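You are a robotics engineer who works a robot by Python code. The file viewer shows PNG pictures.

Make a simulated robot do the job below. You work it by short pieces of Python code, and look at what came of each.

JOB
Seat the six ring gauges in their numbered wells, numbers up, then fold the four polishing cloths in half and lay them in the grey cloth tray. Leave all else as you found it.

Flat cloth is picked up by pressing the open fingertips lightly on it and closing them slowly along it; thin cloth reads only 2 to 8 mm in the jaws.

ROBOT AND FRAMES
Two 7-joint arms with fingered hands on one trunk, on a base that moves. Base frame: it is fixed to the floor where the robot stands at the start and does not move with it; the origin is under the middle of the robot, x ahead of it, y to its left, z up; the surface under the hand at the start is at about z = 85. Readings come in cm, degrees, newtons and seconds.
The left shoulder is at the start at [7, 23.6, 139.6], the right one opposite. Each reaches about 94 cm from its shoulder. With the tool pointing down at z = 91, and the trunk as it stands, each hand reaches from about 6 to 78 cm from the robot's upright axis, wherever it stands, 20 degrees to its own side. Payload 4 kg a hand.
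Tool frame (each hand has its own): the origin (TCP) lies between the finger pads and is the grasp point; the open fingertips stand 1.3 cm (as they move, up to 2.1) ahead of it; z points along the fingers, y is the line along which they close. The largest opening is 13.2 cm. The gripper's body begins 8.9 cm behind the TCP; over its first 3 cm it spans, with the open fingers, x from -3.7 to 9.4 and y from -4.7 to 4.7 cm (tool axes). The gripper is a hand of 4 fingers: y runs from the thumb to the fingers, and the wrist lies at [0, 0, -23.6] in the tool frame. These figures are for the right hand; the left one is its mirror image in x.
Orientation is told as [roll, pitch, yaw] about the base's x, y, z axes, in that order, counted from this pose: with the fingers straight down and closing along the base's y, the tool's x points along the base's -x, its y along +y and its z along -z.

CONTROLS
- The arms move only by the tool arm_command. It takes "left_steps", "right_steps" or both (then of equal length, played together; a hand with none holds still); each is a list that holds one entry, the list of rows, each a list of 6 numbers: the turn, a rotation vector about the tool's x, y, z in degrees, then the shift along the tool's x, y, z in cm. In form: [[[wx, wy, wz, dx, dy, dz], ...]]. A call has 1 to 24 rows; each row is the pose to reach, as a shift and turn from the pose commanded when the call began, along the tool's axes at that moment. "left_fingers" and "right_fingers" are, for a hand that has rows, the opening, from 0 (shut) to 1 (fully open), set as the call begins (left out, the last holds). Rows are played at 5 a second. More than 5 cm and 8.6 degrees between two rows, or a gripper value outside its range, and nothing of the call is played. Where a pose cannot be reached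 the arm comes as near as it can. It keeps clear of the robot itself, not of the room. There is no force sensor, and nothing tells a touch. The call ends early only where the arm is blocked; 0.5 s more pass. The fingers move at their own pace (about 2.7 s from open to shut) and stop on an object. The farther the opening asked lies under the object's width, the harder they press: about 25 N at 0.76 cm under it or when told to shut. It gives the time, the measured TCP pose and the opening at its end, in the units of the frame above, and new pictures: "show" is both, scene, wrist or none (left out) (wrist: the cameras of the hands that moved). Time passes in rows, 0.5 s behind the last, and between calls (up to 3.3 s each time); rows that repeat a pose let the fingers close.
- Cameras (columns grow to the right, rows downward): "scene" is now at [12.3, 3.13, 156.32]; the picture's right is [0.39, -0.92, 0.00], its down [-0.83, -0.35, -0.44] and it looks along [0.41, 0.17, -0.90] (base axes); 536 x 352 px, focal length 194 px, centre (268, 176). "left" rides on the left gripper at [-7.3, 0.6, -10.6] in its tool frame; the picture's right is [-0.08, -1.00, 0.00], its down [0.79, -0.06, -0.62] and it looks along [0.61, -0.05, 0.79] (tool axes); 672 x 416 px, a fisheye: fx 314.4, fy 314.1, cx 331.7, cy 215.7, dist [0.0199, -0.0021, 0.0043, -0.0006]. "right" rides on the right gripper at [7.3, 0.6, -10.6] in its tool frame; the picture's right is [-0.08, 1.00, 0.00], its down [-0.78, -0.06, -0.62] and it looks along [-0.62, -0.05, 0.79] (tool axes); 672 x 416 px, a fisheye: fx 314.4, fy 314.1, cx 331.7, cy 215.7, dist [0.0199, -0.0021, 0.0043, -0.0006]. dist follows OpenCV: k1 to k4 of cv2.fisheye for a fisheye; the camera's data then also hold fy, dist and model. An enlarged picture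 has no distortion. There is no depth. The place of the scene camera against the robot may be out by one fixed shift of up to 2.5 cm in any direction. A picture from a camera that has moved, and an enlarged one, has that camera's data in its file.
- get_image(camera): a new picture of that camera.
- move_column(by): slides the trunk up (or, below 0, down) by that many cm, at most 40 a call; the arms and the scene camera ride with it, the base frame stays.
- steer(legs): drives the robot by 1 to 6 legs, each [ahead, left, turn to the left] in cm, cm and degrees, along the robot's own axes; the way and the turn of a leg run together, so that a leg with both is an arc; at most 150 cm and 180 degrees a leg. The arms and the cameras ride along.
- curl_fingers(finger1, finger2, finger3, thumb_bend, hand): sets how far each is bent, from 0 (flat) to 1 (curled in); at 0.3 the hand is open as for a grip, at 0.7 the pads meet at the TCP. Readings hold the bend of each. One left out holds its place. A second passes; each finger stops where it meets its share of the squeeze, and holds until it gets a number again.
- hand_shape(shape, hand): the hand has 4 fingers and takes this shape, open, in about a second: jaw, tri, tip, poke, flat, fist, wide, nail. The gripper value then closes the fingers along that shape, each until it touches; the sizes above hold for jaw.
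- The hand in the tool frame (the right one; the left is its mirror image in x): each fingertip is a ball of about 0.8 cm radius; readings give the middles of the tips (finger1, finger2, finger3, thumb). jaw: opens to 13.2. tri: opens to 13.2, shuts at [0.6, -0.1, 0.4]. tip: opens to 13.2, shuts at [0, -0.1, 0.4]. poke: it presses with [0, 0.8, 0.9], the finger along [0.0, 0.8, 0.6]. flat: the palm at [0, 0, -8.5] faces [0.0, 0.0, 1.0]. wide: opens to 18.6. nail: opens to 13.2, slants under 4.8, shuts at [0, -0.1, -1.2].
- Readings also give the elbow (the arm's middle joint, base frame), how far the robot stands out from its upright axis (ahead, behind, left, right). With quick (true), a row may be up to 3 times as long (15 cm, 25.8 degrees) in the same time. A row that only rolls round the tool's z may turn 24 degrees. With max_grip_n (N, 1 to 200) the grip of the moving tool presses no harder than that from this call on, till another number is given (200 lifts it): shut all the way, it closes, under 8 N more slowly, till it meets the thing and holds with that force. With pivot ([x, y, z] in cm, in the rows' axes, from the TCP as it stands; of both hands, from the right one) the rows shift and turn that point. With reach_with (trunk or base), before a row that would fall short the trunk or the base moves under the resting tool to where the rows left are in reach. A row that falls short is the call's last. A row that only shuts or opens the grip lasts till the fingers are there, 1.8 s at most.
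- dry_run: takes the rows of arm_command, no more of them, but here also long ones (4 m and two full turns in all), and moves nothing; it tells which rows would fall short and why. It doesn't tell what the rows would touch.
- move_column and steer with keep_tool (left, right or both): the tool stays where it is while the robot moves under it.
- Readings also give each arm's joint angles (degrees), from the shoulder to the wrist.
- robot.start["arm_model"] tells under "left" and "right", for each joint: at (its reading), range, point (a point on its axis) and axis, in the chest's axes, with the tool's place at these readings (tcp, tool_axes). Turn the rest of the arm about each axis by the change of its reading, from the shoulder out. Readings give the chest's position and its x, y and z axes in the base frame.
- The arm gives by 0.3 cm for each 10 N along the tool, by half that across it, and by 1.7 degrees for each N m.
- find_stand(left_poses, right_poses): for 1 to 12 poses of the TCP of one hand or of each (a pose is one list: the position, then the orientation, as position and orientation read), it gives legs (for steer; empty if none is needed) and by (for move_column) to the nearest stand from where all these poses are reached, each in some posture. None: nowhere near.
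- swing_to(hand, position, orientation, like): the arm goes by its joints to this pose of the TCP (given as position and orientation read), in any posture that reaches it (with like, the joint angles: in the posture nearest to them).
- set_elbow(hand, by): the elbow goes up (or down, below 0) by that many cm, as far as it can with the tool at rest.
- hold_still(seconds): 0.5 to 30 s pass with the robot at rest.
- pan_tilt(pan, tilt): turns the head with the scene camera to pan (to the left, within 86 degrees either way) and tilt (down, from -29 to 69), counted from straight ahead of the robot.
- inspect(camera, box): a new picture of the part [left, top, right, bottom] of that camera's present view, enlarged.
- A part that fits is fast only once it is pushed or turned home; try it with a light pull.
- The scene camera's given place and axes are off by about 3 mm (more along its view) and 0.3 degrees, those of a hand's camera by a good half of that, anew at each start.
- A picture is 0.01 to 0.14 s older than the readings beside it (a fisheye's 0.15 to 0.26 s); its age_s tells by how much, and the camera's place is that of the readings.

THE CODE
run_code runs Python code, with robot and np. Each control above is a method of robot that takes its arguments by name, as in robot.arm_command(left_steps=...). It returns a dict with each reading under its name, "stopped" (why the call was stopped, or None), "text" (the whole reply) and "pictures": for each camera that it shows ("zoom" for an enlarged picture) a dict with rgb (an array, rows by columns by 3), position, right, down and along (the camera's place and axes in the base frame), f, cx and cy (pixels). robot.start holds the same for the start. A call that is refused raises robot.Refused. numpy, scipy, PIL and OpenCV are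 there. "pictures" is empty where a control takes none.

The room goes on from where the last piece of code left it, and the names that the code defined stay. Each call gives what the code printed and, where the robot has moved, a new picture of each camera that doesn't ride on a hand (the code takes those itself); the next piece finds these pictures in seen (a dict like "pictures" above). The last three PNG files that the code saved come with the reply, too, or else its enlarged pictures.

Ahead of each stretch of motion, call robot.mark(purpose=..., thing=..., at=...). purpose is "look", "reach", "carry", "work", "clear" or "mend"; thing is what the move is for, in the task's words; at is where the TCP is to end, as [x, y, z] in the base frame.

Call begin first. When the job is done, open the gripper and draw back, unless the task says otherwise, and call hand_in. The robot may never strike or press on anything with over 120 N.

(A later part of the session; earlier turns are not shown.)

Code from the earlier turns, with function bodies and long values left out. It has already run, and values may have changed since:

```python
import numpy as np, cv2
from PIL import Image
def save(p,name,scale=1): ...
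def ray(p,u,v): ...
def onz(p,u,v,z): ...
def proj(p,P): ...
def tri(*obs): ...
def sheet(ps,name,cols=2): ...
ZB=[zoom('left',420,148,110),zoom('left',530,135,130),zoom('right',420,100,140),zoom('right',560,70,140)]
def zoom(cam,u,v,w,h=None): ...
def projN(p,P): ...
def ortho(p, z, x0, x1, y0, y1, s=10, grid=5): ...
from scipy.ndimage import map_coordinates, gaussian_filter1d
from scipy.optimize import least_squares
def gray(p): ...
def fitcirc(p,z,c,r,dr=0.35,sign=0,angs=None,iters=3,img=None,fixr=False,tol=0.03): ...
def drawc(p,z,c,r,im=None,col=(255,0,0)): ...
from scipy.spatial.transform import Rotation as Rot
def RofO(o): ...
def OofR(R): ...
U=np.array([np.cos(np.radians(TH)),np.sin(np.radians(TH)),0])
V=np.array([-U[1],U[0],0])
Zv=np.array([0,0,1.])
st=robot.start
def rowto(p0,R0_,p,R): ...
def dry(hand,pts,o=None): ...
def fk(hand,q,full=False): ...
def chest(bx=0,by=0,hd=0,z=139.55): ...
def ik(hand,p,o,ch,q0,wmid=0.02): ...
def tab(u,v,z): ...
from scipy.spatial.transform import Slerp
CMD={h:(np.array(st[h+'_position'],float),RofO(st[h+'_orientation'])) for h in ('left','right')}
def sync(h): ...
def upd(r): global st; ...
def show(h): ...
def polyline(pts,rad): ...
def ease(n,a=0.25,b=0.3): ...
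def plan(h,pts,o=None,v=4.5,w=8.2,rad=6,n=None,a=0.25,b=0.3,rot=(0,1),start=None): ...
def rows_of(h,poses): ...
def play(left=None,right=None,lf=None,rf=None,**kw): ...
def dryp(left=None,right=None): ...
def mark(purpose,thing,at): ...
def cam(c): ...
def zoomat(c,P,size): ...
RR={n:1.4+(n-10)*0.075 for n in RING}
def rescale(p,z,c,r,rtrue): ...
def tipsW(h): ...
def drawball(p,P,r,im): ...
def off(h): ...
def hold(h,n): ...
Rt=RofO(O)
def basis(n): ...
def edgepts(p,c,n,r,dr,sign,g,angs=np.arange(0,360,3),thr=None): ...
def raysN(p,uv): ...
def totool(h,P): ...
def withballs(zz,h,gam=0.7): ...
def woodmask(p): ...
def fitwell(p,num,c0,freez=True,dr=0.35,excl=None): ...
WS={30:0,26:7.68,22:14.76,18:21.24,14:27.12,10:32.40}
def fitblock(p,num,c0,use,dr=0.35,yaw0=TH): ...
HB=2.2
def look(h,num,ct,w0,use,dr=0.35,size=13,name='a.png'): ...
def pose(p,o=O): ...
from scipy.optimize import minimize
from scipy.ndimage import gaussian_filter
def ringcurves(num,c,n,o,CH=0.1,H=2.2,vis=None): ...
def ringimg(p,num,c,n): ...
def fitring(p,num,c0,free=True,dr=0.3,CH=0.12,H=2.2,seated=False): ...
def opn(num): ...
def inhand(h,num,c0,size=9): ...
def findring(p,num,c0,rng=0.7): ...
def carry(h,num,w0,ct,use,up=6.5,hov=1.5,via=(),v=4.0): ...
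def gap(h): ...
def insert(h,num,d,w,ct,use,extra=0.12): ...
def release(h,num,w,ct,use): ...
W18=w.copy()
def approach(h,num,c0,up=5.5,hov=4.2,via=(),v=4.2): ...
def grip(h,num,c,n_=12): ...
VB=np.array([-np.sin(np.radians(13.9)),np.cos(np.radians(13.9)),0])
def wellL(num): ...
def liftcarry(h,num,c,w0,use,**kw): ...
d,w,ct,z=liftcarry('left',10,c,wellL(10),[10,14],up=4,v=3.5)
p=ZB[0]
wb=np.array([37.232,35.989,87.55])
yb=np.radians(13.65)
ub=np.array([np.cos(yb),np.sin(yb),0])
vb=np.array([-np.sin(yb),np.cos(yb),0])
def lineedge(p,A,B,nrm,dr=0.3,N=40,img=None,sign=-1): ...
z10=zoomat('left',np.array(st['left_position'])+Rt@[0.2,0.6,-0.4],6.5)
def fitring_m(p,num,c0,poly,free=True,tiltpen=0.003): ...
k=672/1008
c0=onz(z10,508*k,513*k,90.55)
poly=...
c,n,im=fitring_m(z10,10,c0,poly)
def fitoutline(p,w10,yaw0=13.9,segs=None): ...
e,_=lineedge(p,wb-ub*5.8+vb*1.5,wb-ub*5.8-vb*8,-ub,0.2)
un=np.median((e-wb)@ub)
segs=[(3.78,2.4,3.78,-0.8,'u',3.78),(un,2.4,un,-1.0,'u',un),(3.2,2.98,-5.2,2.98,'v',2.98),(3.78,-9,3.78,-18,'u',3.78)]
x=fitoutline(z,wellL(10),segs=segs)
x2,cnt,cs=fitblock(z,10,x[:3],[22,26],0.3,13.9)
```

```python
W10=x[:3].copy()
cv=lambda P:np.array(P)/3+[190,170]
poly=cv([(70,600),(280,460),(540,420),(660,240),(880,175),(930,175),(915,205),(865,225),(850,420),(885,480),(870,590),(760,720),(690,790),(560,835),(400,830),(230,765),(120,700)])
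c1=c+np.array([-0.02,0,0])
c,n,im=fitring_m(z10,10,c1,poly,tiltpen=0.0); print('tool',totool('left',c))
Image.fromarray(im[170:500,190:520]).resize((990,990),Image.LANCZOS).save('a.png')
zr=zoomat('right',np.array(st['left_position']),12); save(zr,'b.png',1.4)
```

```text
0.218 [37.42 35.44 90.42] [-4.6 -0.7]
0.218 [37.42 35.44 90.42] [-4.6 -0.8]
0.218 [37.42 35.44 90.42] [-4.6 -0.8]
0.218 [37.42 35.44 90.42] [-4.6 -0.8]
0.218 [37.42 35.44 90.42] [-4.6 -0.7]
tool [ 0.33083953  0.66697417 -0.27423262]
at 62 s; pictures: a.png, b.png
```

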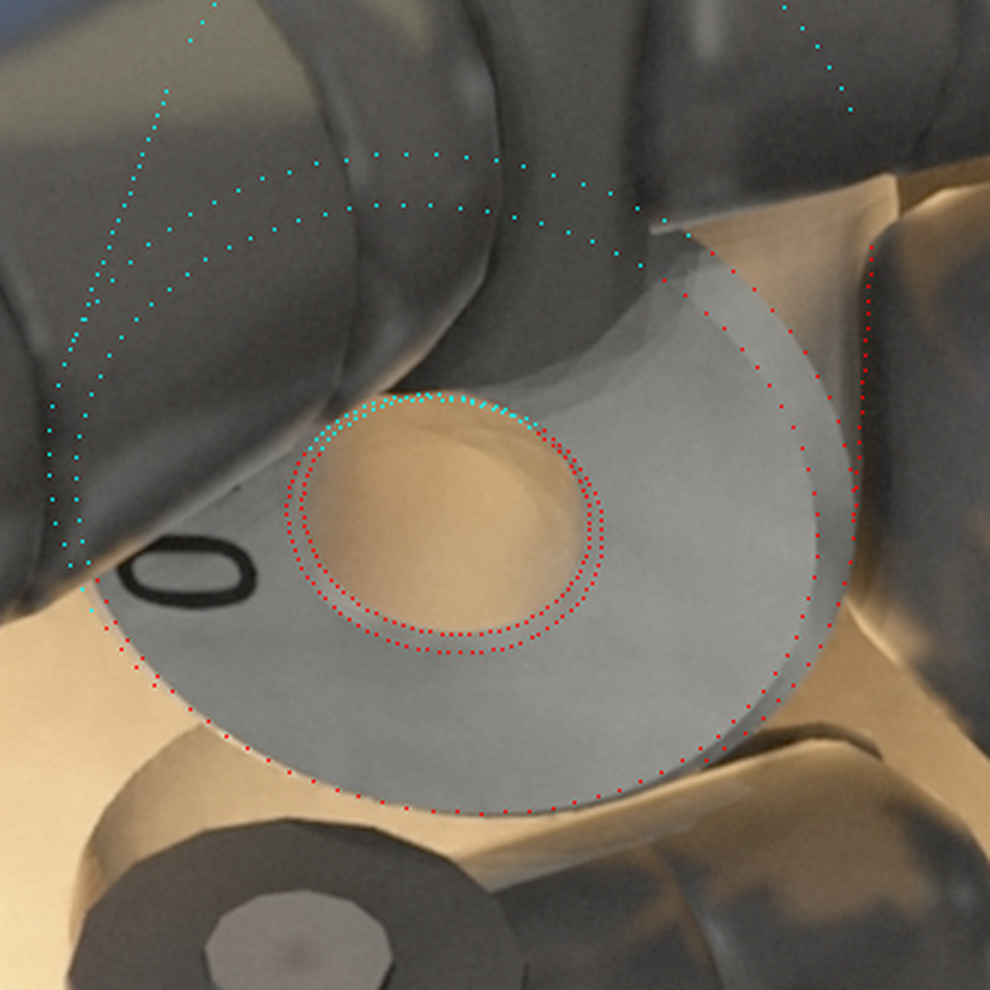

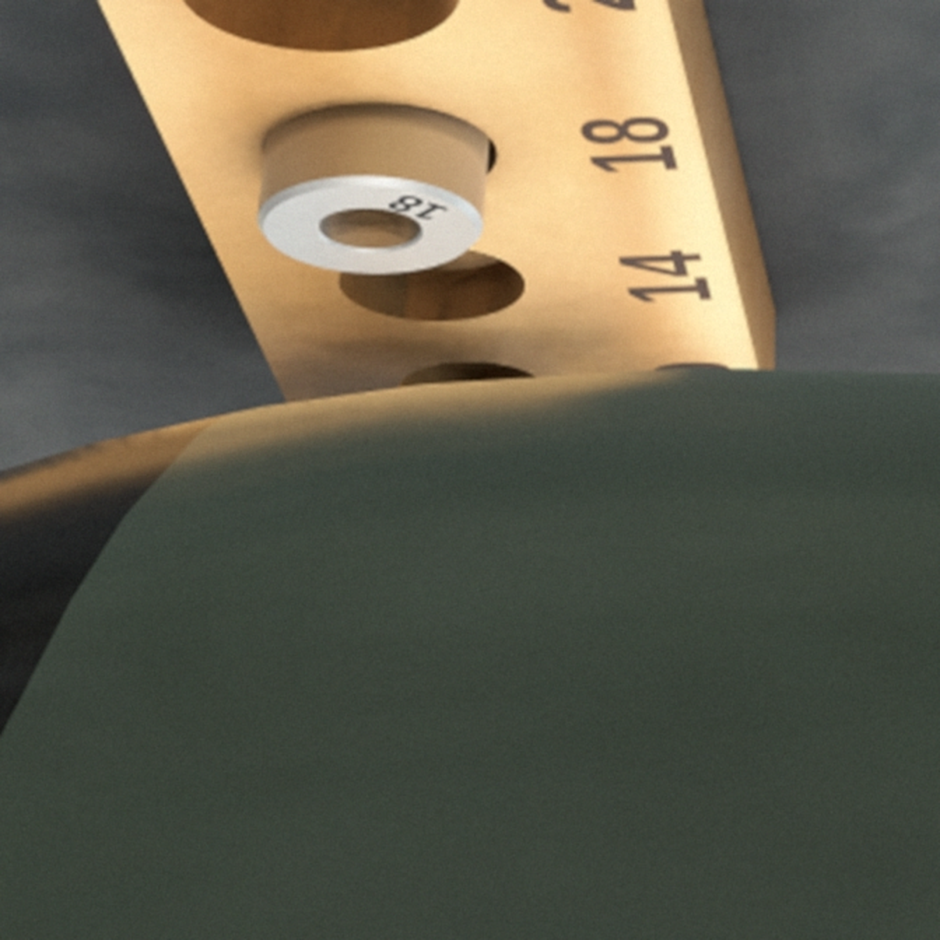

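```python
n=np.array([-np.sin(np.radians(6.2)),-np.sin(np.radians(1.2)),1]); n/=np.linalg.norm(n)
bot=c-n*HB; ax=np.cross(n,Zv); Rc=Rot.from_rotvec(ax/np.linalg.norm(ax)*np.arcsin(np.linalg.norm(ax))).as_matrix()
pm=np.array(st['left_position']); newp=W10+[0,0,0.45]+Rc@(pm-bot); ct=totool('left',c)
On=OofR(Rc@CMD['left'][1]); print(newp-pm,On)
r=play(left=plan('left',[newp+off('left')],On,n=4)); show('left')
z=zoomat('left',np.array(st['left_position'])+Rt@[-0.8,0,0],15)
x=fitoutline(z,W10,segs=segs)
R_=RofO(st['left_orientation']); z10=zoomat('left',np.array(st['left_position'])+R_@[0.2,0.6,-0.4],6.5)
c,n,im=fitring_m(z10,10,np.array(st['left_position'])+R_@ct,poly,tiltpen=0.0); print('tool',totool('left',c),'top->well',x[:3]-c)
Image.fromarray(im[170:500,190:520]).resize((990,990),Image.LANCZOS).save('a.png'); Image.fromarray(drawc(z,x[2],x,1.46,None,(0,0,255))).resize((1008,1008)).save('b.png')
```

```text
[-0.16266197  0.32442494 -0.59785231] [  6.27187714  -0.27611493 103.48487241]
left pos [37.86, 36.22, 89.57] ori [6.3, -0.1, 103.6] w 0.95 q [75.8, 66.1, -108.3, 108.7, -65.4, -10.1, -35.9]
   tips [[-2.28, -1.14, -0.09], [-0.01, 2.29, 0.61], [2.39, -0.96, -0.16], [-0.07, -1.58, 0.21]] bend [0.79, 0.61, 0.78, 0.65] | cmd [37.88 36.23 89.51] [  6.3  -0.3 103.5]
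outline fit [37.246 35.775 87.253 14.174] [0.004, 0.009, 0.006, 0.01]
0.227 [37.33 35.86 90.06] [-0.8  0.1]
0.227 [37.33 35.86 90.06] [-0.8  0.1]
0.227 [37.33 35.86 90.06] [-0.8  0.1]
0.227 [37.33 35.86 90.06] [-0.8  0.1]
0.227 [37.33 35.87 90.06] [-0.8  0.1]
tool [ 0.21952636  0.65281186 -0.42331649] top->well [-0.08004582 -0.08929688 -2.80887247]
at 63 s; pictures: scene, a.png, b.png
```

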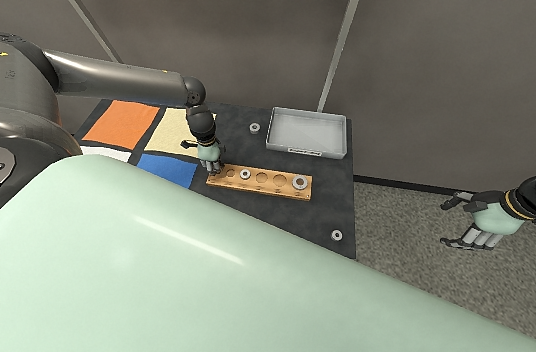

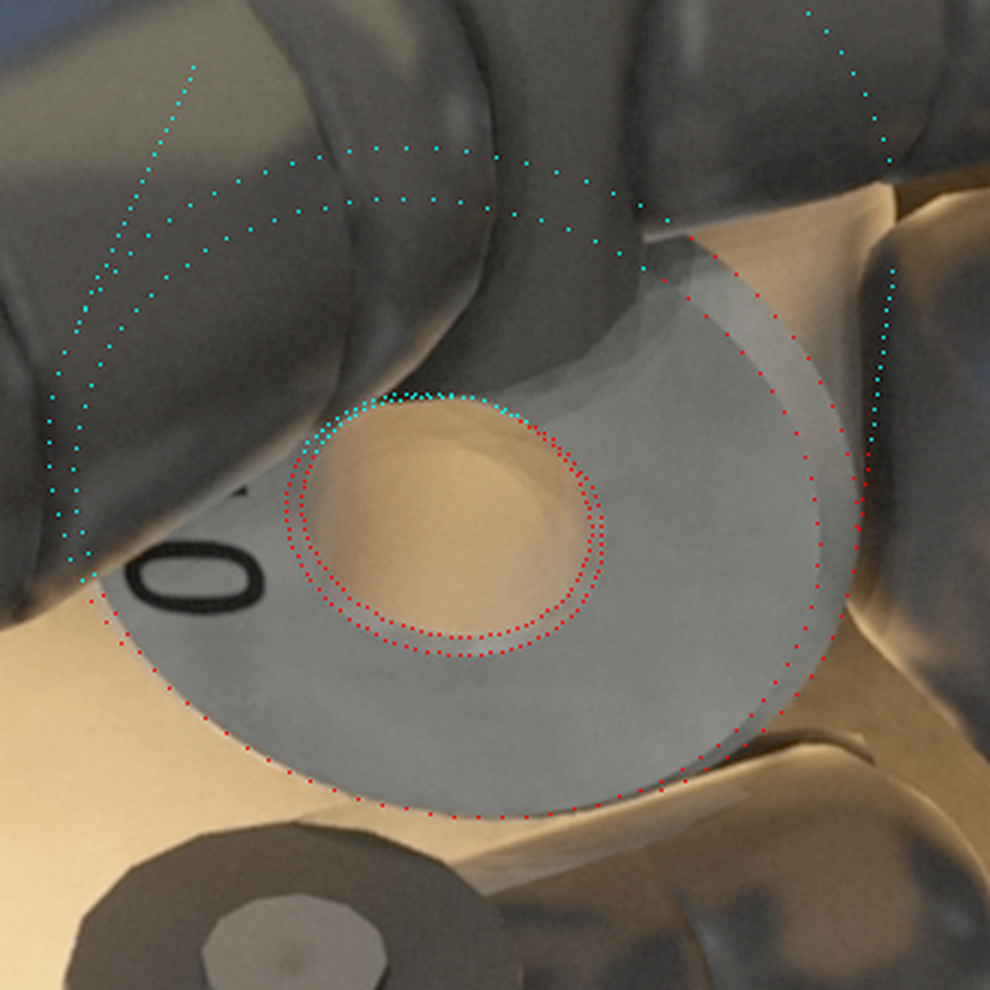

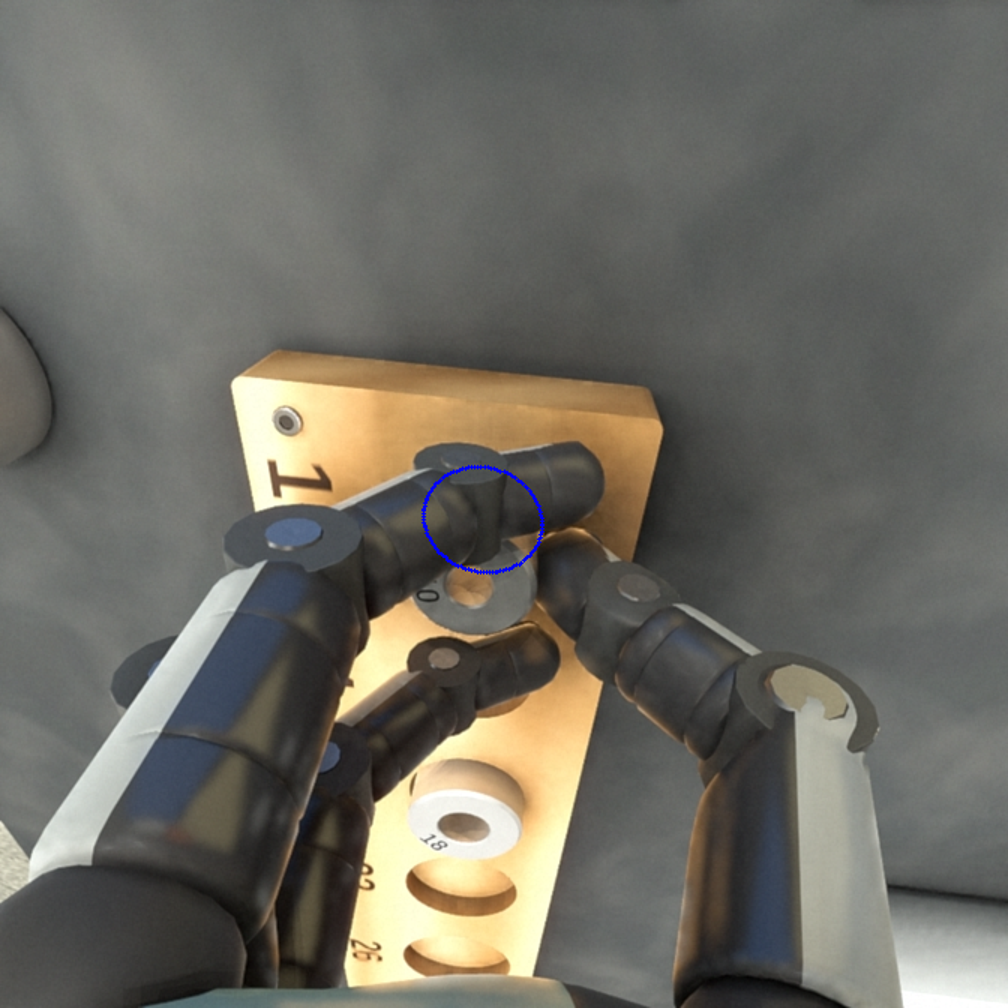

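```python
p0=CMD['left'][0]; z0=st['left_position'][2]
r=play(left=plan('left',[p0+[-0.10,-0.08,-0.25],p0+[-0.10,-0.08,-1.08]],n=4,rad=0.1,a=0.1,b=0.3)); show('left'); print('went',st['left_position'][2]-z0)
ct=totool('left',c) if False else np.array([0.22,0.65,-0.42])
z=zoomat('left',np.array(st['left_position'])+Rt@[-0.8,0,0],15)
x=fitoutline(z,W10,segs=segs)
R_=RofO(st['left_orientation']); z10=zoomat('left',np.array(st['left_position'])+R_@[0.2,0.6,-0.4],6.5)
c,n,im=fitring_m(z10,10,np.array(st['left_position'])+R_@ct,poly,tiltpen=0.0); print('tool',totool('left',c),'top->well',x[:3]-c)
Image.fromarray(im[170:500,190:520]).resize((990,990),Image.LANCZOS).save('a.png')
```

```text
left pos [37.77, 36.18, 88.72] ori [6.1, -0.1, 103.7] w 0.95 q [74.7, 65.6, -108.5, 107.7, -64.2, -10.7, -36.4]
   tips [[-2.28, -1.14, -0.09], [-0.01, 2.29, 0.61], [2.39, -0.96, -0.16], [-0.07, -1.58, 0.21]] bend [0.79, 0.61, 0.78, 0.65] | cmd [37.78 36.15 88.43] [  6.3  -0.3 103.5]
went -0.8499999999999943
outline fit [37.32  35.775 87.212 14.112] [0.005, 0.007, 0.011, 0.007]
0.2235 [37.24 35.8  89.24] [-1.8 -0. ]
0.2234 [37.23 35.83 89.28] [-2.  -0.5]
0.2233 [37.23 35.83 89.29] [-2.  -0.6]
0.2233 [37.24 35.81 89.25] [-2.  -0.1]
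0.2232 [37.23 35.82 89.28] [-1.8 -0.4]
tool [ 0.24262861  0.65611829 -0.45407237] top->well [ 0.07966063 -0.02492953 -2.02876287]
at 64 s; pictures: scene, a.png
```

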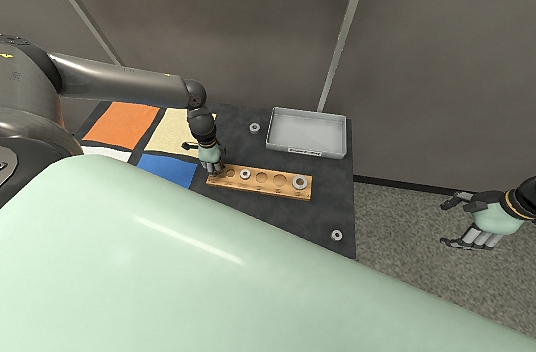

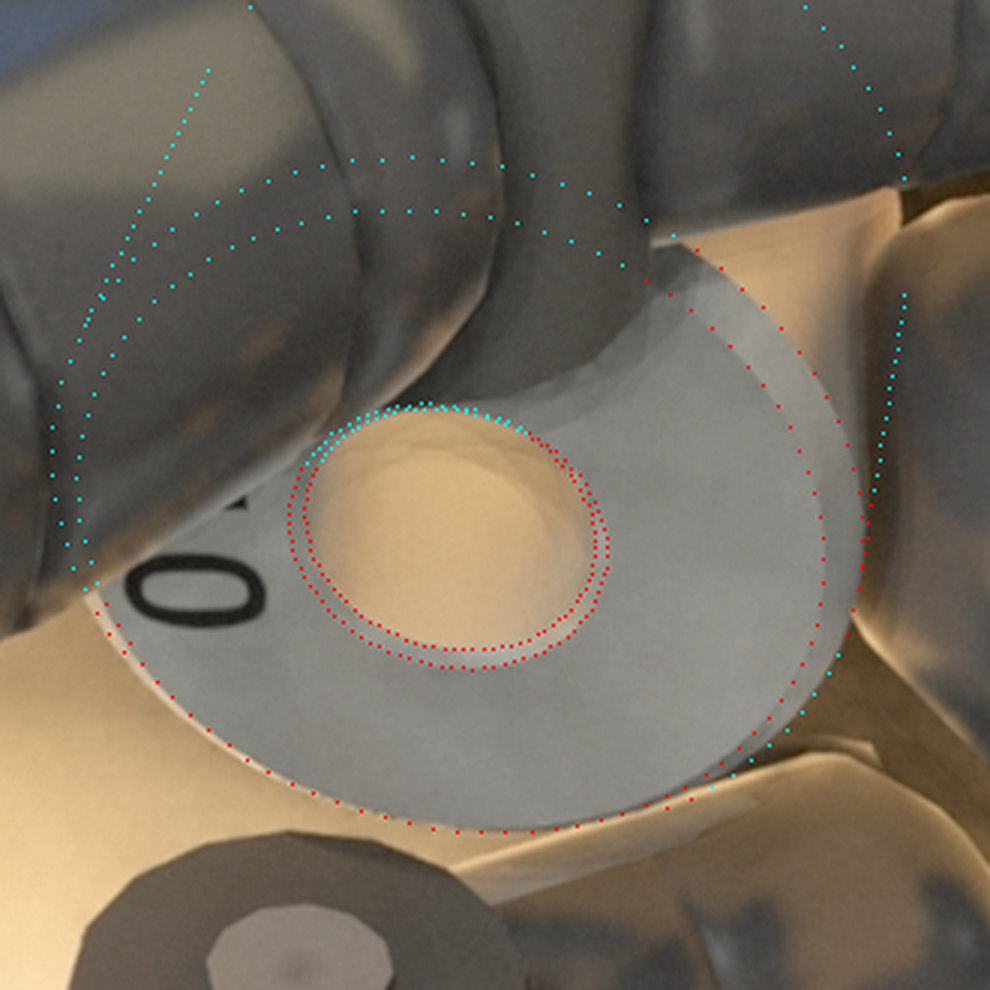

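```python
t=CMD['left'][0]+[0,0,0.3]
mark('clear','ring gauge 10',t)
r=play(left=[(t-[0,0,0.08],CMD['left'][1]),(t,CMD['left'][1])]+[(t+[0,0,0.12],CMD['left'][1])]*5,lf=opn(10)); show('left')
z=zoomat('left',np.array(st['left_position'])+Rt@[-0.8,0,0],15)
x=fitoutline(z,W10,segs=segs)
c,n,q=fitring(z,10,findring(z,10,x[:3]+[0,0,1.4],0.3),seated=True); print('top over block',np.round(c-x[:3],2),np.degrees(n[:2]),q)
Image.fromarray(ringimg(z,10,c,n)).resize((1008,1008),Image.LANCZOS).save('a.png')
```

```text
left pos [37.71, 36.16, 88.88] ori [6.3, -0.1, 103.6] w 5.24 q [74.8, 65.8, -108.4, 108.1, -64.5, -10.6, -36.2]
   tips [[-2.3, 2.97, 0.49], [0.02, 3.48, 0.52], [2.31, 3.16, 0.48], [-0.05, -3.81, 0.44]] bend [0.56, 0.54, 0.56, 0.53] | cmd [37.78 36.15 88.85] [  6.3  -0.3 103.5]
outline fit [37.266 35.79  87.246 14.076] [0.004, 0.036, 0.006, 0.011]
top over block [ 0.03 -0.07  1.95] [-1.67483433  1.78864687] 0.18
at 66 s; pictures: scene, a.png
```

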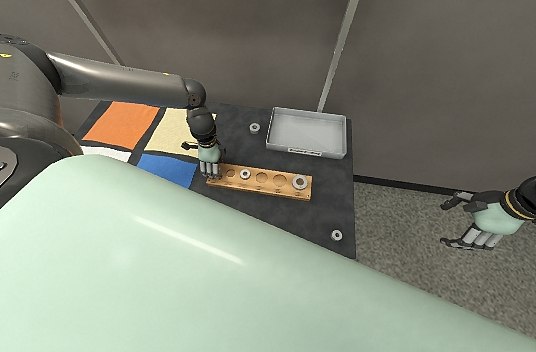

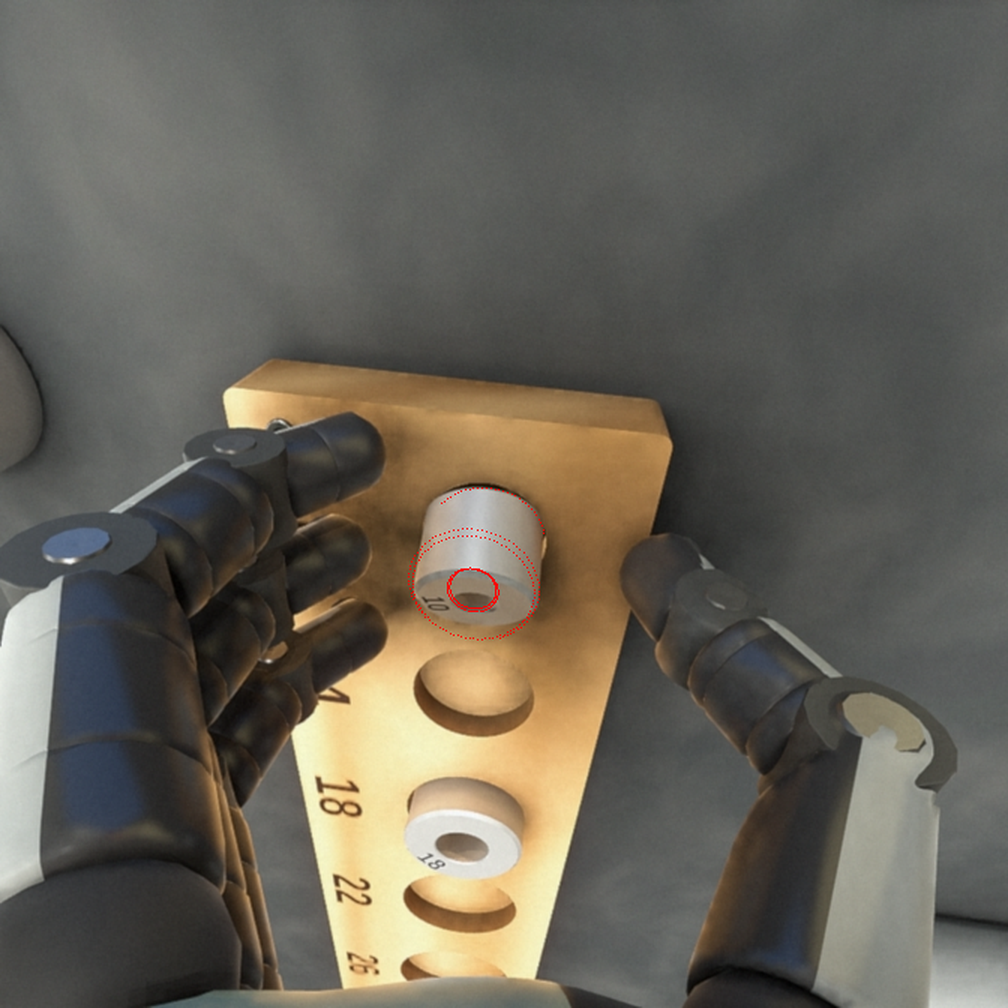

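```python
W10=x[:3].copy()
def fitring_t(p,num,c0,n0,hide_below=None,N=16,sp=(0.1,0.1,0.1,0.15,0.15)):
    g=np.log(gray(p)+25); o=np.array(p['position']); c0=np.array(c0,float)
    G={s:(gaussian_filter(g,s,order=(0,1))*s,gaussian_filter(g,s,order=(1,0))*s) for s in (6,3,1.4)}
    vd=(c0-o)/np.linalg.norm(c0-o); e1=np.cross(vd,[0,0,1.]);e1/=np.linalg.norm(e1);e2=np.cross(vd,e1)
    def nn(x): m=np.array(n0)+[x[3]*0.5,x[4]*0.5,0]; return m/np.linalg.norm(m)
    cc=lambda x:c0+x[0]*e1+x[1]*e2+x[2]*4*vd
    _,_,vis=ringcurves(num,c0,nn(np.zeros(5)),o,0.12)
    def curves(x):
        c,n=cc(x),nn(x); P,T,_=ringcurves(num,c,n,o,0.12,2.2,vis)
        w=o-c; w-=n*(w@n); D=np.linalg.norm(w); w/=D; s=np.cross(n,w); ca=RR[num]/D
        for sg in (1,-1):
            e=w*ca+sg*s*np.sqrt(1-ca*ca); L=c+RR[num]*e-np.outer(np.linspace(0.2,1.5,15),n); P=np.r_[P,L]; T=np.r_[T,np.tile(n,(15,1))]
        return P,T
    def score(x,s):
        P,T=curves(x); u,v=projN(p,P); u2,v2=projN(p,P+T*0.01); tx,ty=u2-u,v2-v; l=np.hypot(tx,ty)
        return -np.mean(np.sqrt(np.abs(map_coordinates(G[s][0],[v,u],order=1)*ty-map_coordinates(G[s][1],[v,u],order=1)*tx)/l+0.002))
    out=[]; rng=np.random.default_rng(1)
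    for k in range(N):
        x=rng.normal(size=5)*sp
        for s in (6,3,1.4):
            R_=minimize(score,x,args=(s,),method='Nelder-Mead',options=dict(initial_simplex=x+np.r_[np.zeros((1,5)),np.eye(5)*0.015*s],xatol=1e-3,fatol=1e-5,maxfev=500)); x=R_.x
        out.append((R_.fun,x))
    out.sort(key=lambda a:a[0]); x=out[0][1]
    im=np.ascontiguousarray((255*(p['rgb']/255.)**0.8).astype(np.uint8)); P,_=curves(x); u,v=projN(p,P)
    for a,b in zip(u,v):
        if 0<=a<671 and 0<=b<671: im[int(round(b)),int(round(a))]=(255,0,0)
    return cc(x),nn(x),round(-out[0][0],3),im
c0=onz(z,476*k,597*k,W10[2]+1.9)
z10=zoomat('left',c0+[0,0,-0.8],5.5)
c,n,q,im=fitring_t(z10,10,c0,-V*0.33+Zv*0.94)
print(q,'top rel well (u,v,z)',np.round([(c-W10)@U,(c-W10)@V,(c-W10)[2]],2),'tilt u,v',np.round(np.degrees(np.arcsin([n@U,n@V])),1),'bottom',np.round([(c-n*2.2-W10)@U,(c-n*2.2-W10)@V,(c-n*2.2-W10)[2]],2))
drawc(z10,W10[2],W10,1.46,im,(0,0,255)); Image.fromarray(im).resize((1008,1008),Image.LANCZOS).save('a.png')
save(zoomat('scene',W10+[0,0,1],16),'b.png',2)
```

```text
0.295 top rel well (u,v,z) [ 0.05 -0.71  1.56] tilt u,v [  2.  -28.6] bottom [-0.02  0.34 -0.37]
at 66 s; pictures: a.png, b.png
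```

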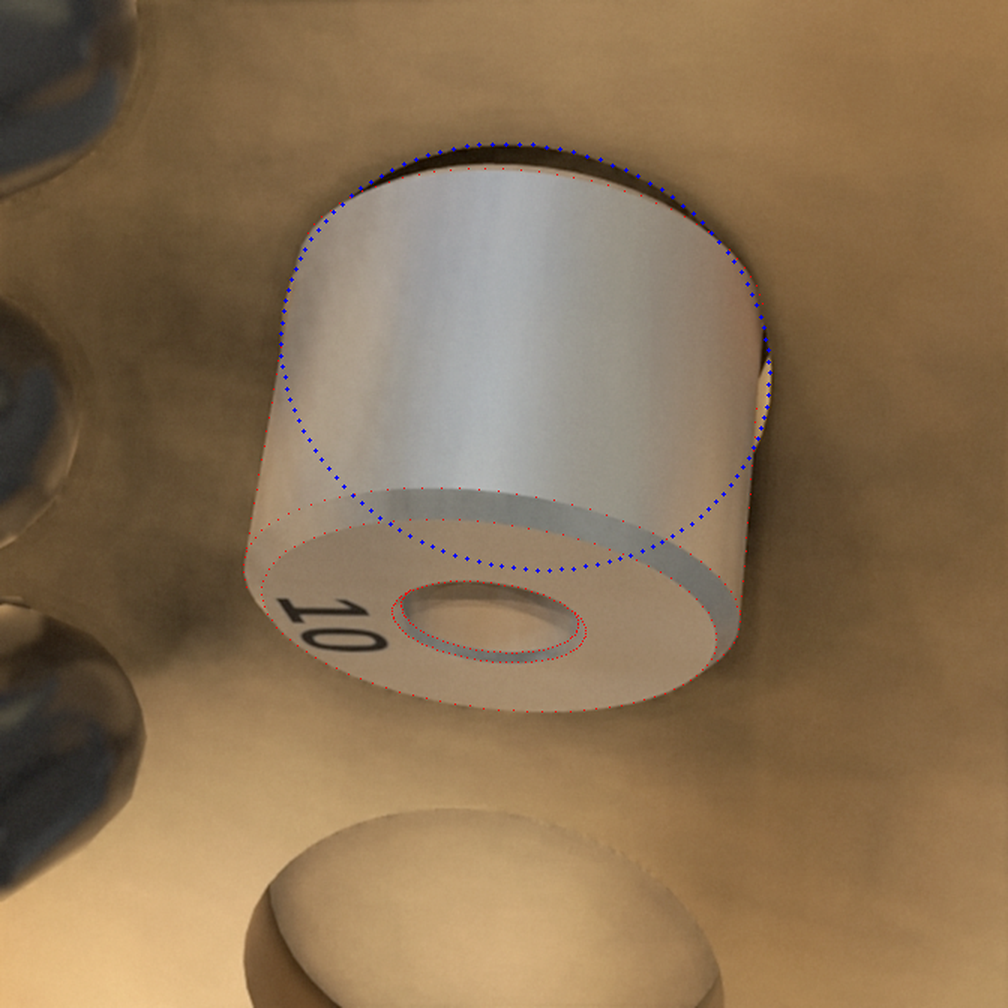

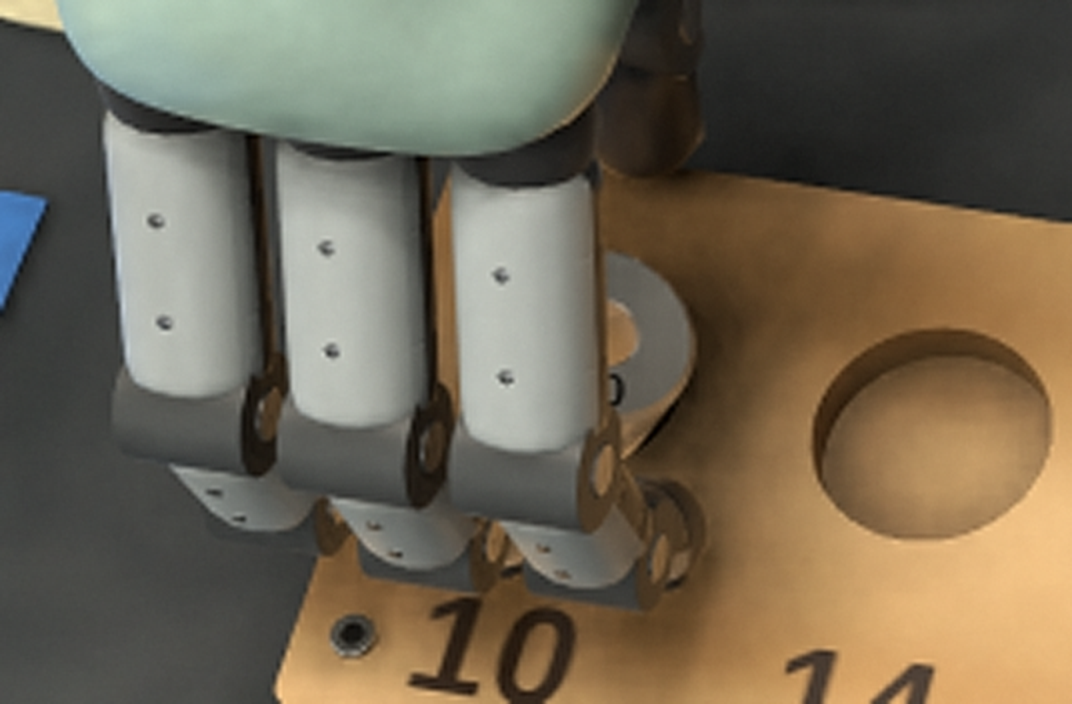

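```python
nt=n.copy(); ctop=c+0.12*(z10['position']-c)/np.linalg.norm(z10['position']-c)
axv=np.cross(Zv,nt); Rtilt=Rot.from_rotvec(axv/np.linalg.norm(axv)*np.arcsin(np.linalg.norm(axv))).as_matrix()@Rt
Ot=OofR(Rtilt); want=np.array([0.2,-0.1,0.0])
pg=ctop-Rtilt@want; print(Ot,pg)
hv=pg+nt*1.0+[0,0,2.0]
pl=plan('left',[CMD['left'][0]+[0,0,2.6],hv+off('left')],Ot,rot=(0.25,1),rad=1.5); dryp(left=pl)
mark('mend','ring gauge 10',pg)
r=play(left=pl); show('left')
r=upd(robot.hand_shape(shape='tip',hand='left')); show('left')
z10=zoomat('left',ctop-nt*0.8,6.5)
c,n,q,im=fitring_t(z10,10,ctop,nt)
def rel(P,W): return np.round([(P-W)@U,(P-W)@V,(P-W)[2]],2)
z=zoomat('left',W10,15); x,cnt,cs=fitblock(z,10,W10,[14,22],0.4,14.1); print(x,cnt)
print(q,'top',rel(c,x[:3]),'tilt',np.round(np.degrees(np.arcsin([n@U,n@V])),1),'tool',np.round(totool('left',c),2))
sheet([im,z],'a.png')
```

```text
[  2.25292616 -28.58873187 102.92590308] [37.33973262 35.32915245 89.00271697]
7 rows: every row is in reach
left fingertips at the last pose, as now bent (base frame): [[34.1, 36.3, 92.6], [34.3, 34.3, 91.5], [34.8, 32.4, 90.4], [41.2, 36.0, 91.4]]
left pos [37.49, 34.8, 91.85] ori [2.2, -28.6, 103.0] w 4.62 q [86.1, 37.3, -125.6, 108.8, -83.9, -15.0, -0.9]
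   tips [[-2.2, 3.11, 0.46], [0.0, 3.1, 0.6], [2.31, 3.16, 0.48], [0.0, -3.34, 0.39]] bend [0.56, 0.56, 0.56, 0.56] | cmd [37.55 34.87 91.85] [  2.3 -28.6 102.9]
left pos [37.55, 34.83, 91.89] ori [2.3, -28.6, 102.9] w 13.1 q [86.1, 37.4, -125.6, 108.7, -83.9, -14.9, -1.1]
   tips [[-2.23, 9.67, -0.78], [0.02, 7.37, 0.53], [2.3, 9.78, -0.92], [0.05, -7.29, 0.35]] bend [0.07, 0.31, 0.06, 0.32] | cmd [37.55 34.87 91.85] [  2.3 -28.6 102.9]
[37.2157342  35.86137188 87.12588415 14.1000026 ] {14: 179}
0.222 top [ 0.06 -0.67  1.56] tilt [  1.9 -28.5] tool [ 1.17 -0.09  3.01]
at 69 s; pictures: scene, a.png
```

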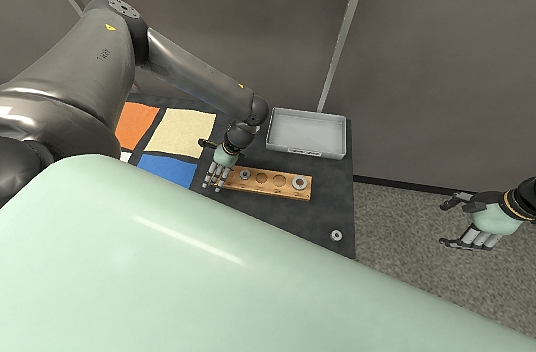

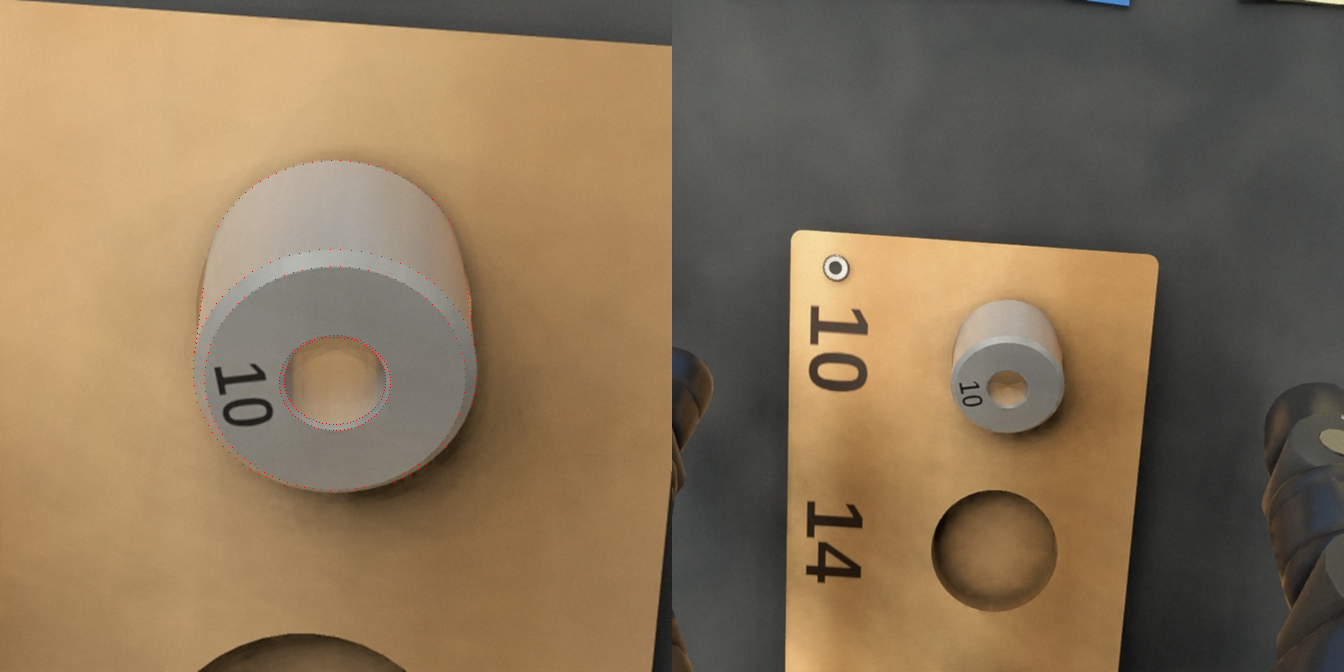

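```python
W10=x[:3].copy(); nt=n.copy()
want=np.array([0.2,-0.05,0.05]); pg=c-Rtilt@want
t=pg+off('left')
r=play(left=plan('left',[t+[0,0,0.8],t],n=9,rad=0.6,a=0.5,b=0.2),lf=opn(10)); show('left')
z10=zoomat('left',c-nt*0.8,7.5)
c,n,q,im=fitring_t(z10,10,c,nt)
z=zoomat('left',W10,15); x,cnt,cs=fitblock(z,10,W10,[14,22],0.4,14.1); print(x,cnt)
print(q,'top',rel(c,x[:3]),'tilt',np.round(np.degrees(np.arcsin([n@U,n@V])),1),'tool',np.round(totool('left',c),2))
sheet([im,z],'a.png')
```

```text
left pos [37.36, 35.35, 88.81] ori [2.2, -28.5, 103.0] w 4.59 q [88.5, 33.1, -135.3, 106.4, -74.6, -13.4, -1.1]
   tips [[-2.33, 10.32, -1.32], [0.03, 3.01, 0.55], [2.28, 10.2, -1.14], [-0.05, -3.4, 0.41]] bend [0.01, 0.57, 0.01, 0.55] | cmd [37.35 35.4  88.79] [  2.3 -28.6 102.9]
[37.21761037 35.81706784 87.19356428 14.10000264] {14: 180}
0.236 top [ 0.07 -0.68  1.57] tilt [  2.  -28.4] tool [ 0.19 -0.04 -0.05]
at 71 s; pictures: scene, a.png
```

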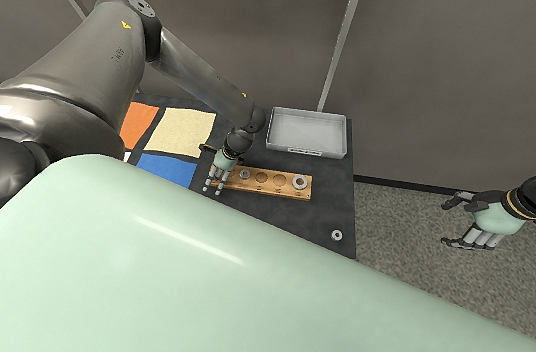

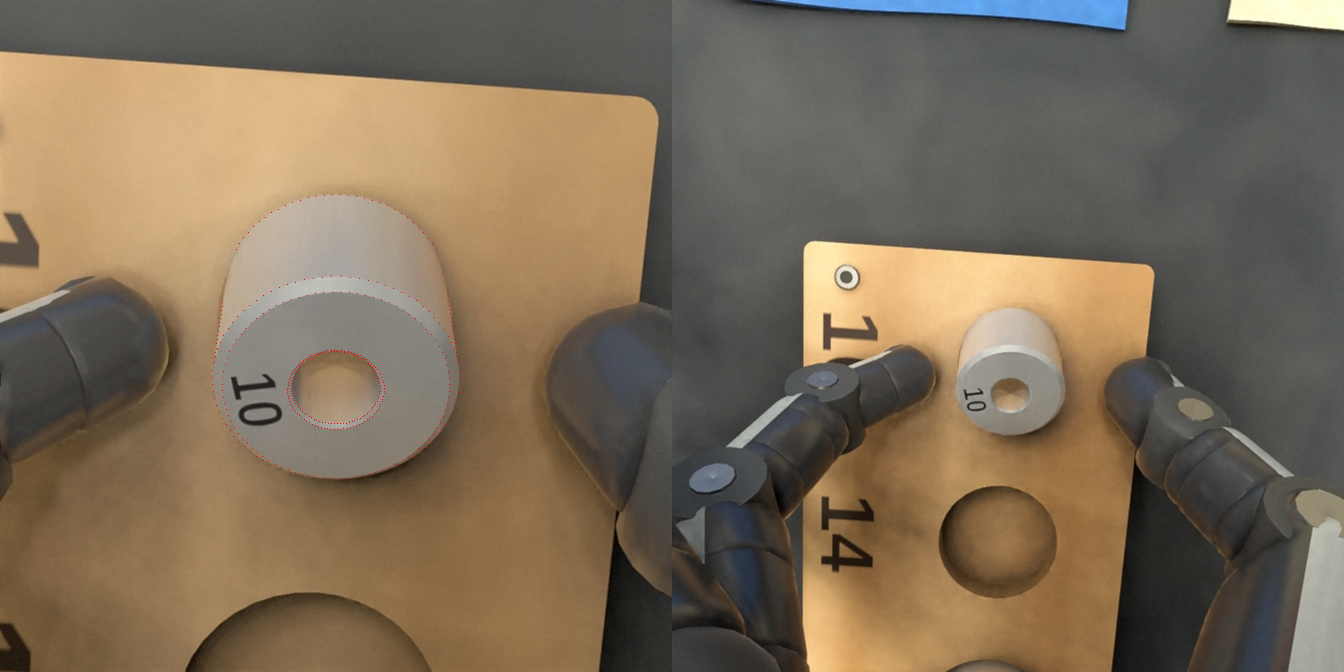

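```python
W10=x[:3].copy()
r=play(left=hold('left',9),lf=0,max_grip_n=12); show('left'); print('compression',2*RR[10]+1.6-gap('left'))
z10=zoomat('left',c-nt*0.8,7.5)
c,n,q,im=fitring_t(z10,10,c,nt)
z=zoomat('left',W10,15); x,cnt,cs=fitblock(z,10,W10,[14,22],0.4,14.1); print(x,cnt)
print(q,'top',rel(c,x[:3]),'tilt',np.round(np.degrees(np.arcsin([n@U,n@V])),1),'tool',np.round(totool('left',c),2))
sheet([im,z],'a.png')
```

```text
left pos [37.31, 35.35, 88.79] ori [2.3, -28.5, 102.9] w 2.32 q [88.4, 33.0, -135.3, 106.3, -74.6, -13.4, -1.1]
   tips [[-2.28, 7.85, 0.29], [0.03, 1.83, 0.54], [2.3, 7.71, 0.35], [-0.02, -2.23, 0.33]] bend [0.26, 0.64, 0.26, 0.62] | cmd [37.35 35.4  88.79] [  2.3 -28.6 102.9]
compression 0.33999999999999986
[37.15050631 35.81128828 87.0660638  14.10000238] {14: 180}
0.238 top [ 0.08 -0.68  1.56] tilt [  1.8 -26.2] tool [ 0.25 -0.04  0.05]
at 75 s; pictures: scene, a.png
```

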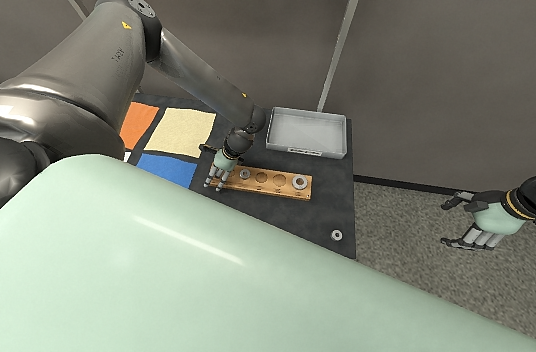

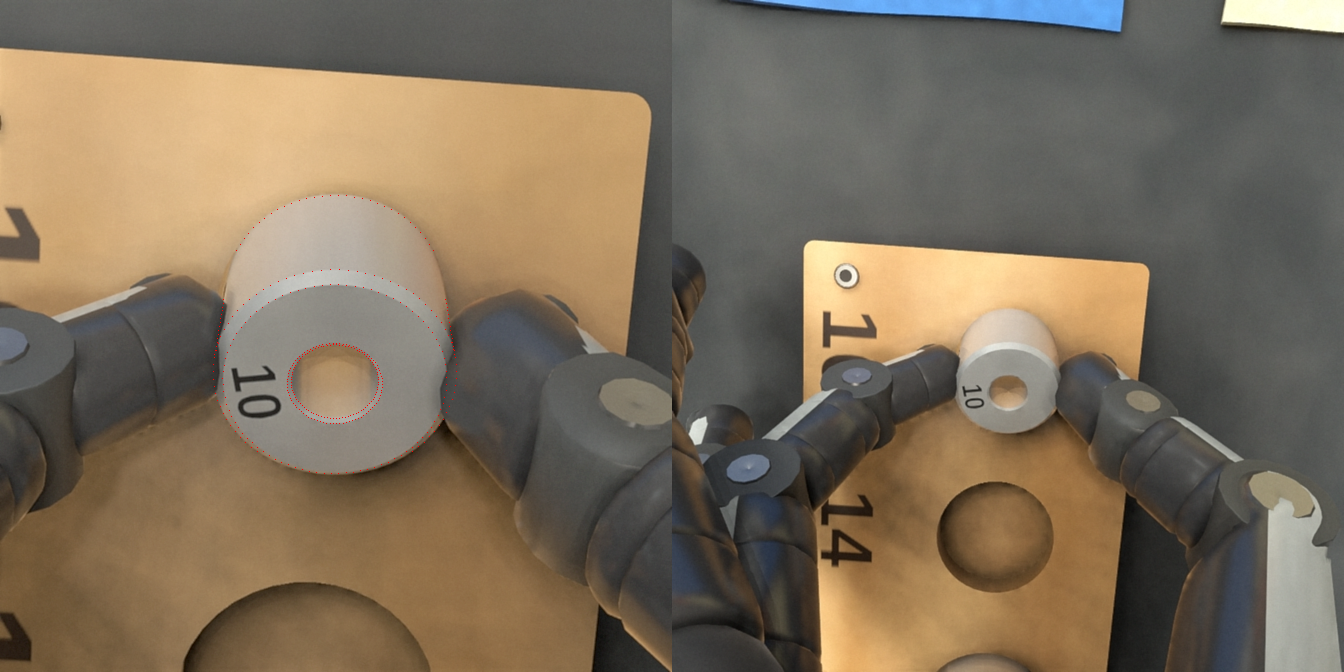

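```python
ct=totool('left',c); nt_tool=RofO(st['left_orientation']).T@n
ax=np.cross(n,Zv); Rc=Rot.from_rotvec(ax/np.linalg.norm(ax)*np.arcsin(np.linalg.norm(ax))).as_matrix()
Rn=Rc@CMD['left'][1]; On=OofR(Rn); print(On)
tp=W10+[0,0,2.2+0.5]-Rn@ct+off('left'); p0=CMD['left'][0]
P=[]; sl=Slerp([0,1],Rot.from_matrix([CMD['left'][1],Rn]))
for s,sr in [(0.15,0),(0.4,0.03),(0.65,0.15),(0.85,0.35),(1.0,0.58),(1.1,0.78),(1.1,0.93),(1.0,1.0)]:
    lat=min(1,max(0,(s-0.3)/0.7))*0.5+sr*0.5
    P.append((np.r_[p0[:2]+(tp-p0)[:2]*lat,p0[2]+(tp-p0)[2]*s],sl(sr).as_matrix()))
r=play(left=P); show('left'); print('compression',2*RR[10]+1.6-gap('left'))
R_=RofO(st['left_orientation']); c0=np.array(st['left_position'])+R_@ct
z10=zoomat('left',c0-Zv*0.8,7.5)
c,n,q,im=fitring_t(z10,10,c0,Zv)
z=zoomat('left',W10,15); x=fitoutline(z,W10,segs=segs); x2,cnt,cs=fitblock(z,10,x[:3],[10,14,22],0.3,14.1); print(x2,cnt)
print(q,'top',rel(c,x[:3]),'bottom',rel(c-n*2.2,x[:3]),'tilt',np.round(np.degrees(np.arcsin([n@U,n@V])),1),'tool',np.round(totool('left',c),2))
sheet([drawc(z10,x[2],x,1.46,im,(0,0,255)),z],'a.png')
```

```text
[  0.21846474  -2.4253011  103.48437551]
left pos [37.12, 36.17, 89.99] ori [0.2, -2.4, 103.5] w 2.3 q [86.1, 66.2, -122.7, 116.0, -59.4, -17.7, -30.4]
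   tips [[-2.28, 7.85, 0.29], [0.03, 1.83, 0.54], [2.3, 7.71, 0.35], [-0.02, -2.23, 0.33]] bend [0.26, 0.64, 0.26, 0.62] | cmd [37.16 36.1  89.95] [  0.2  -2.4 103.5]
compression 0.33999999999999986
outline fit [37.156 35.764 87.204 14.11 ] [0.001, 0.005, 0.003, 0.007]
[37.17317611 35.76547732 87.21218765 13.79155957] {10: 67, 14: 169}
0.249 top [0.1  0.14 2.67] bottom [0.1  0.18 0.47] tilt [-0. -1.] tool [ 0.27 -0.04  0.11]
at 77 s; pictures: scene, a.png
```

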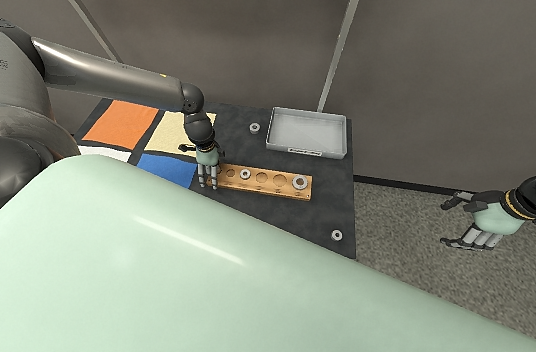

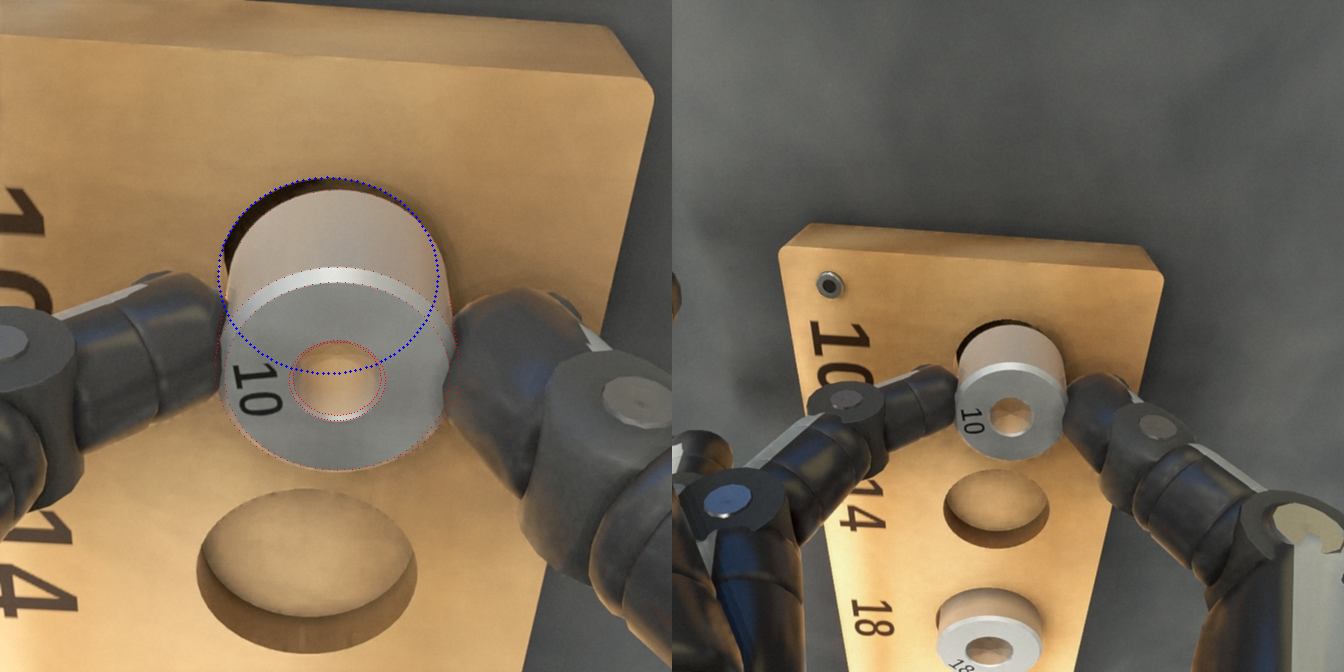

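```python
def look10(hide=False):
    global c,n,x,ct,W10
    R_=RofO(st['left_orientation']); c0=np.array(st['left_position'])+R_@ct
    z10=zoomat('left',c0-Zv*0.8,7.5); c,n,q,im=fitring_t(z10,10,c0,Zv,N=8)
    z=zoomat('left',W10,15); x=fitoutline(z,W10,segs=segs); W10=x[:3].copy()
    print(q,'top',rel(c,x[:3]),'bottom',rel(c-n*2.2,x[:3]),'tilt',np.round(np.degrees(np.arcsin([n@U,n@V])),1),'tool',np.round(totool('left',c),2))
    sheet([drawc(z10,x[2],x,1.46,im,(0,0,255)),z],'a.png'); return W10-(c-n*2.2)
ct=totool('left',c); W10=x[:3].copy(); d=W10-(c-n*2.2)
r=play(left=plan('left',[CMD['left'][0]+[d[0],d[1],d[2]+0.12]],n=2)); show('left')
d=look10()
if np.linalg.norm(d[:2])<0.11:
    p0=CMD['left'][0]
    r=play(left=plan('left',[p0+[d[0]*.7,d[1]*.7,-0.15],p0+[d[0]*.7,d[1]*.7,d[2]-0.8]],n=3,rad=0.05)); show('left')
    d=look10()
```

```text
left pos [37.09, 35.96, 89.6] ori [0.2, -2.4, 103.5] w 2.3 q [85.5, 65.7, -122.7, 115.8, -58.9, -18.0, -30.2]
   tips [[-2.28, 7.85, 0.29], [0.03, 1.83, 0.54], [2.3, 7.71, 0.35], [-0.02, -2.23, 0.33]] bend [0.26, 0.64, 0.26, 0.62] | cmd [37.1 35.9 89.6] [  0.2  -2.4 103.5]
outline fit [37.286 35.802 87.096 14.143] [0.001, 0.005, 0.004, 0.009]
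0.238 top [-0.12 -0.05  2.39] bottom [-0.11 -0.01  0.19] tilt [-0.2 -1. ] tool [ 0.25 -0.03  0.1 ]
at 78 s; pictures: scene, a.png
```

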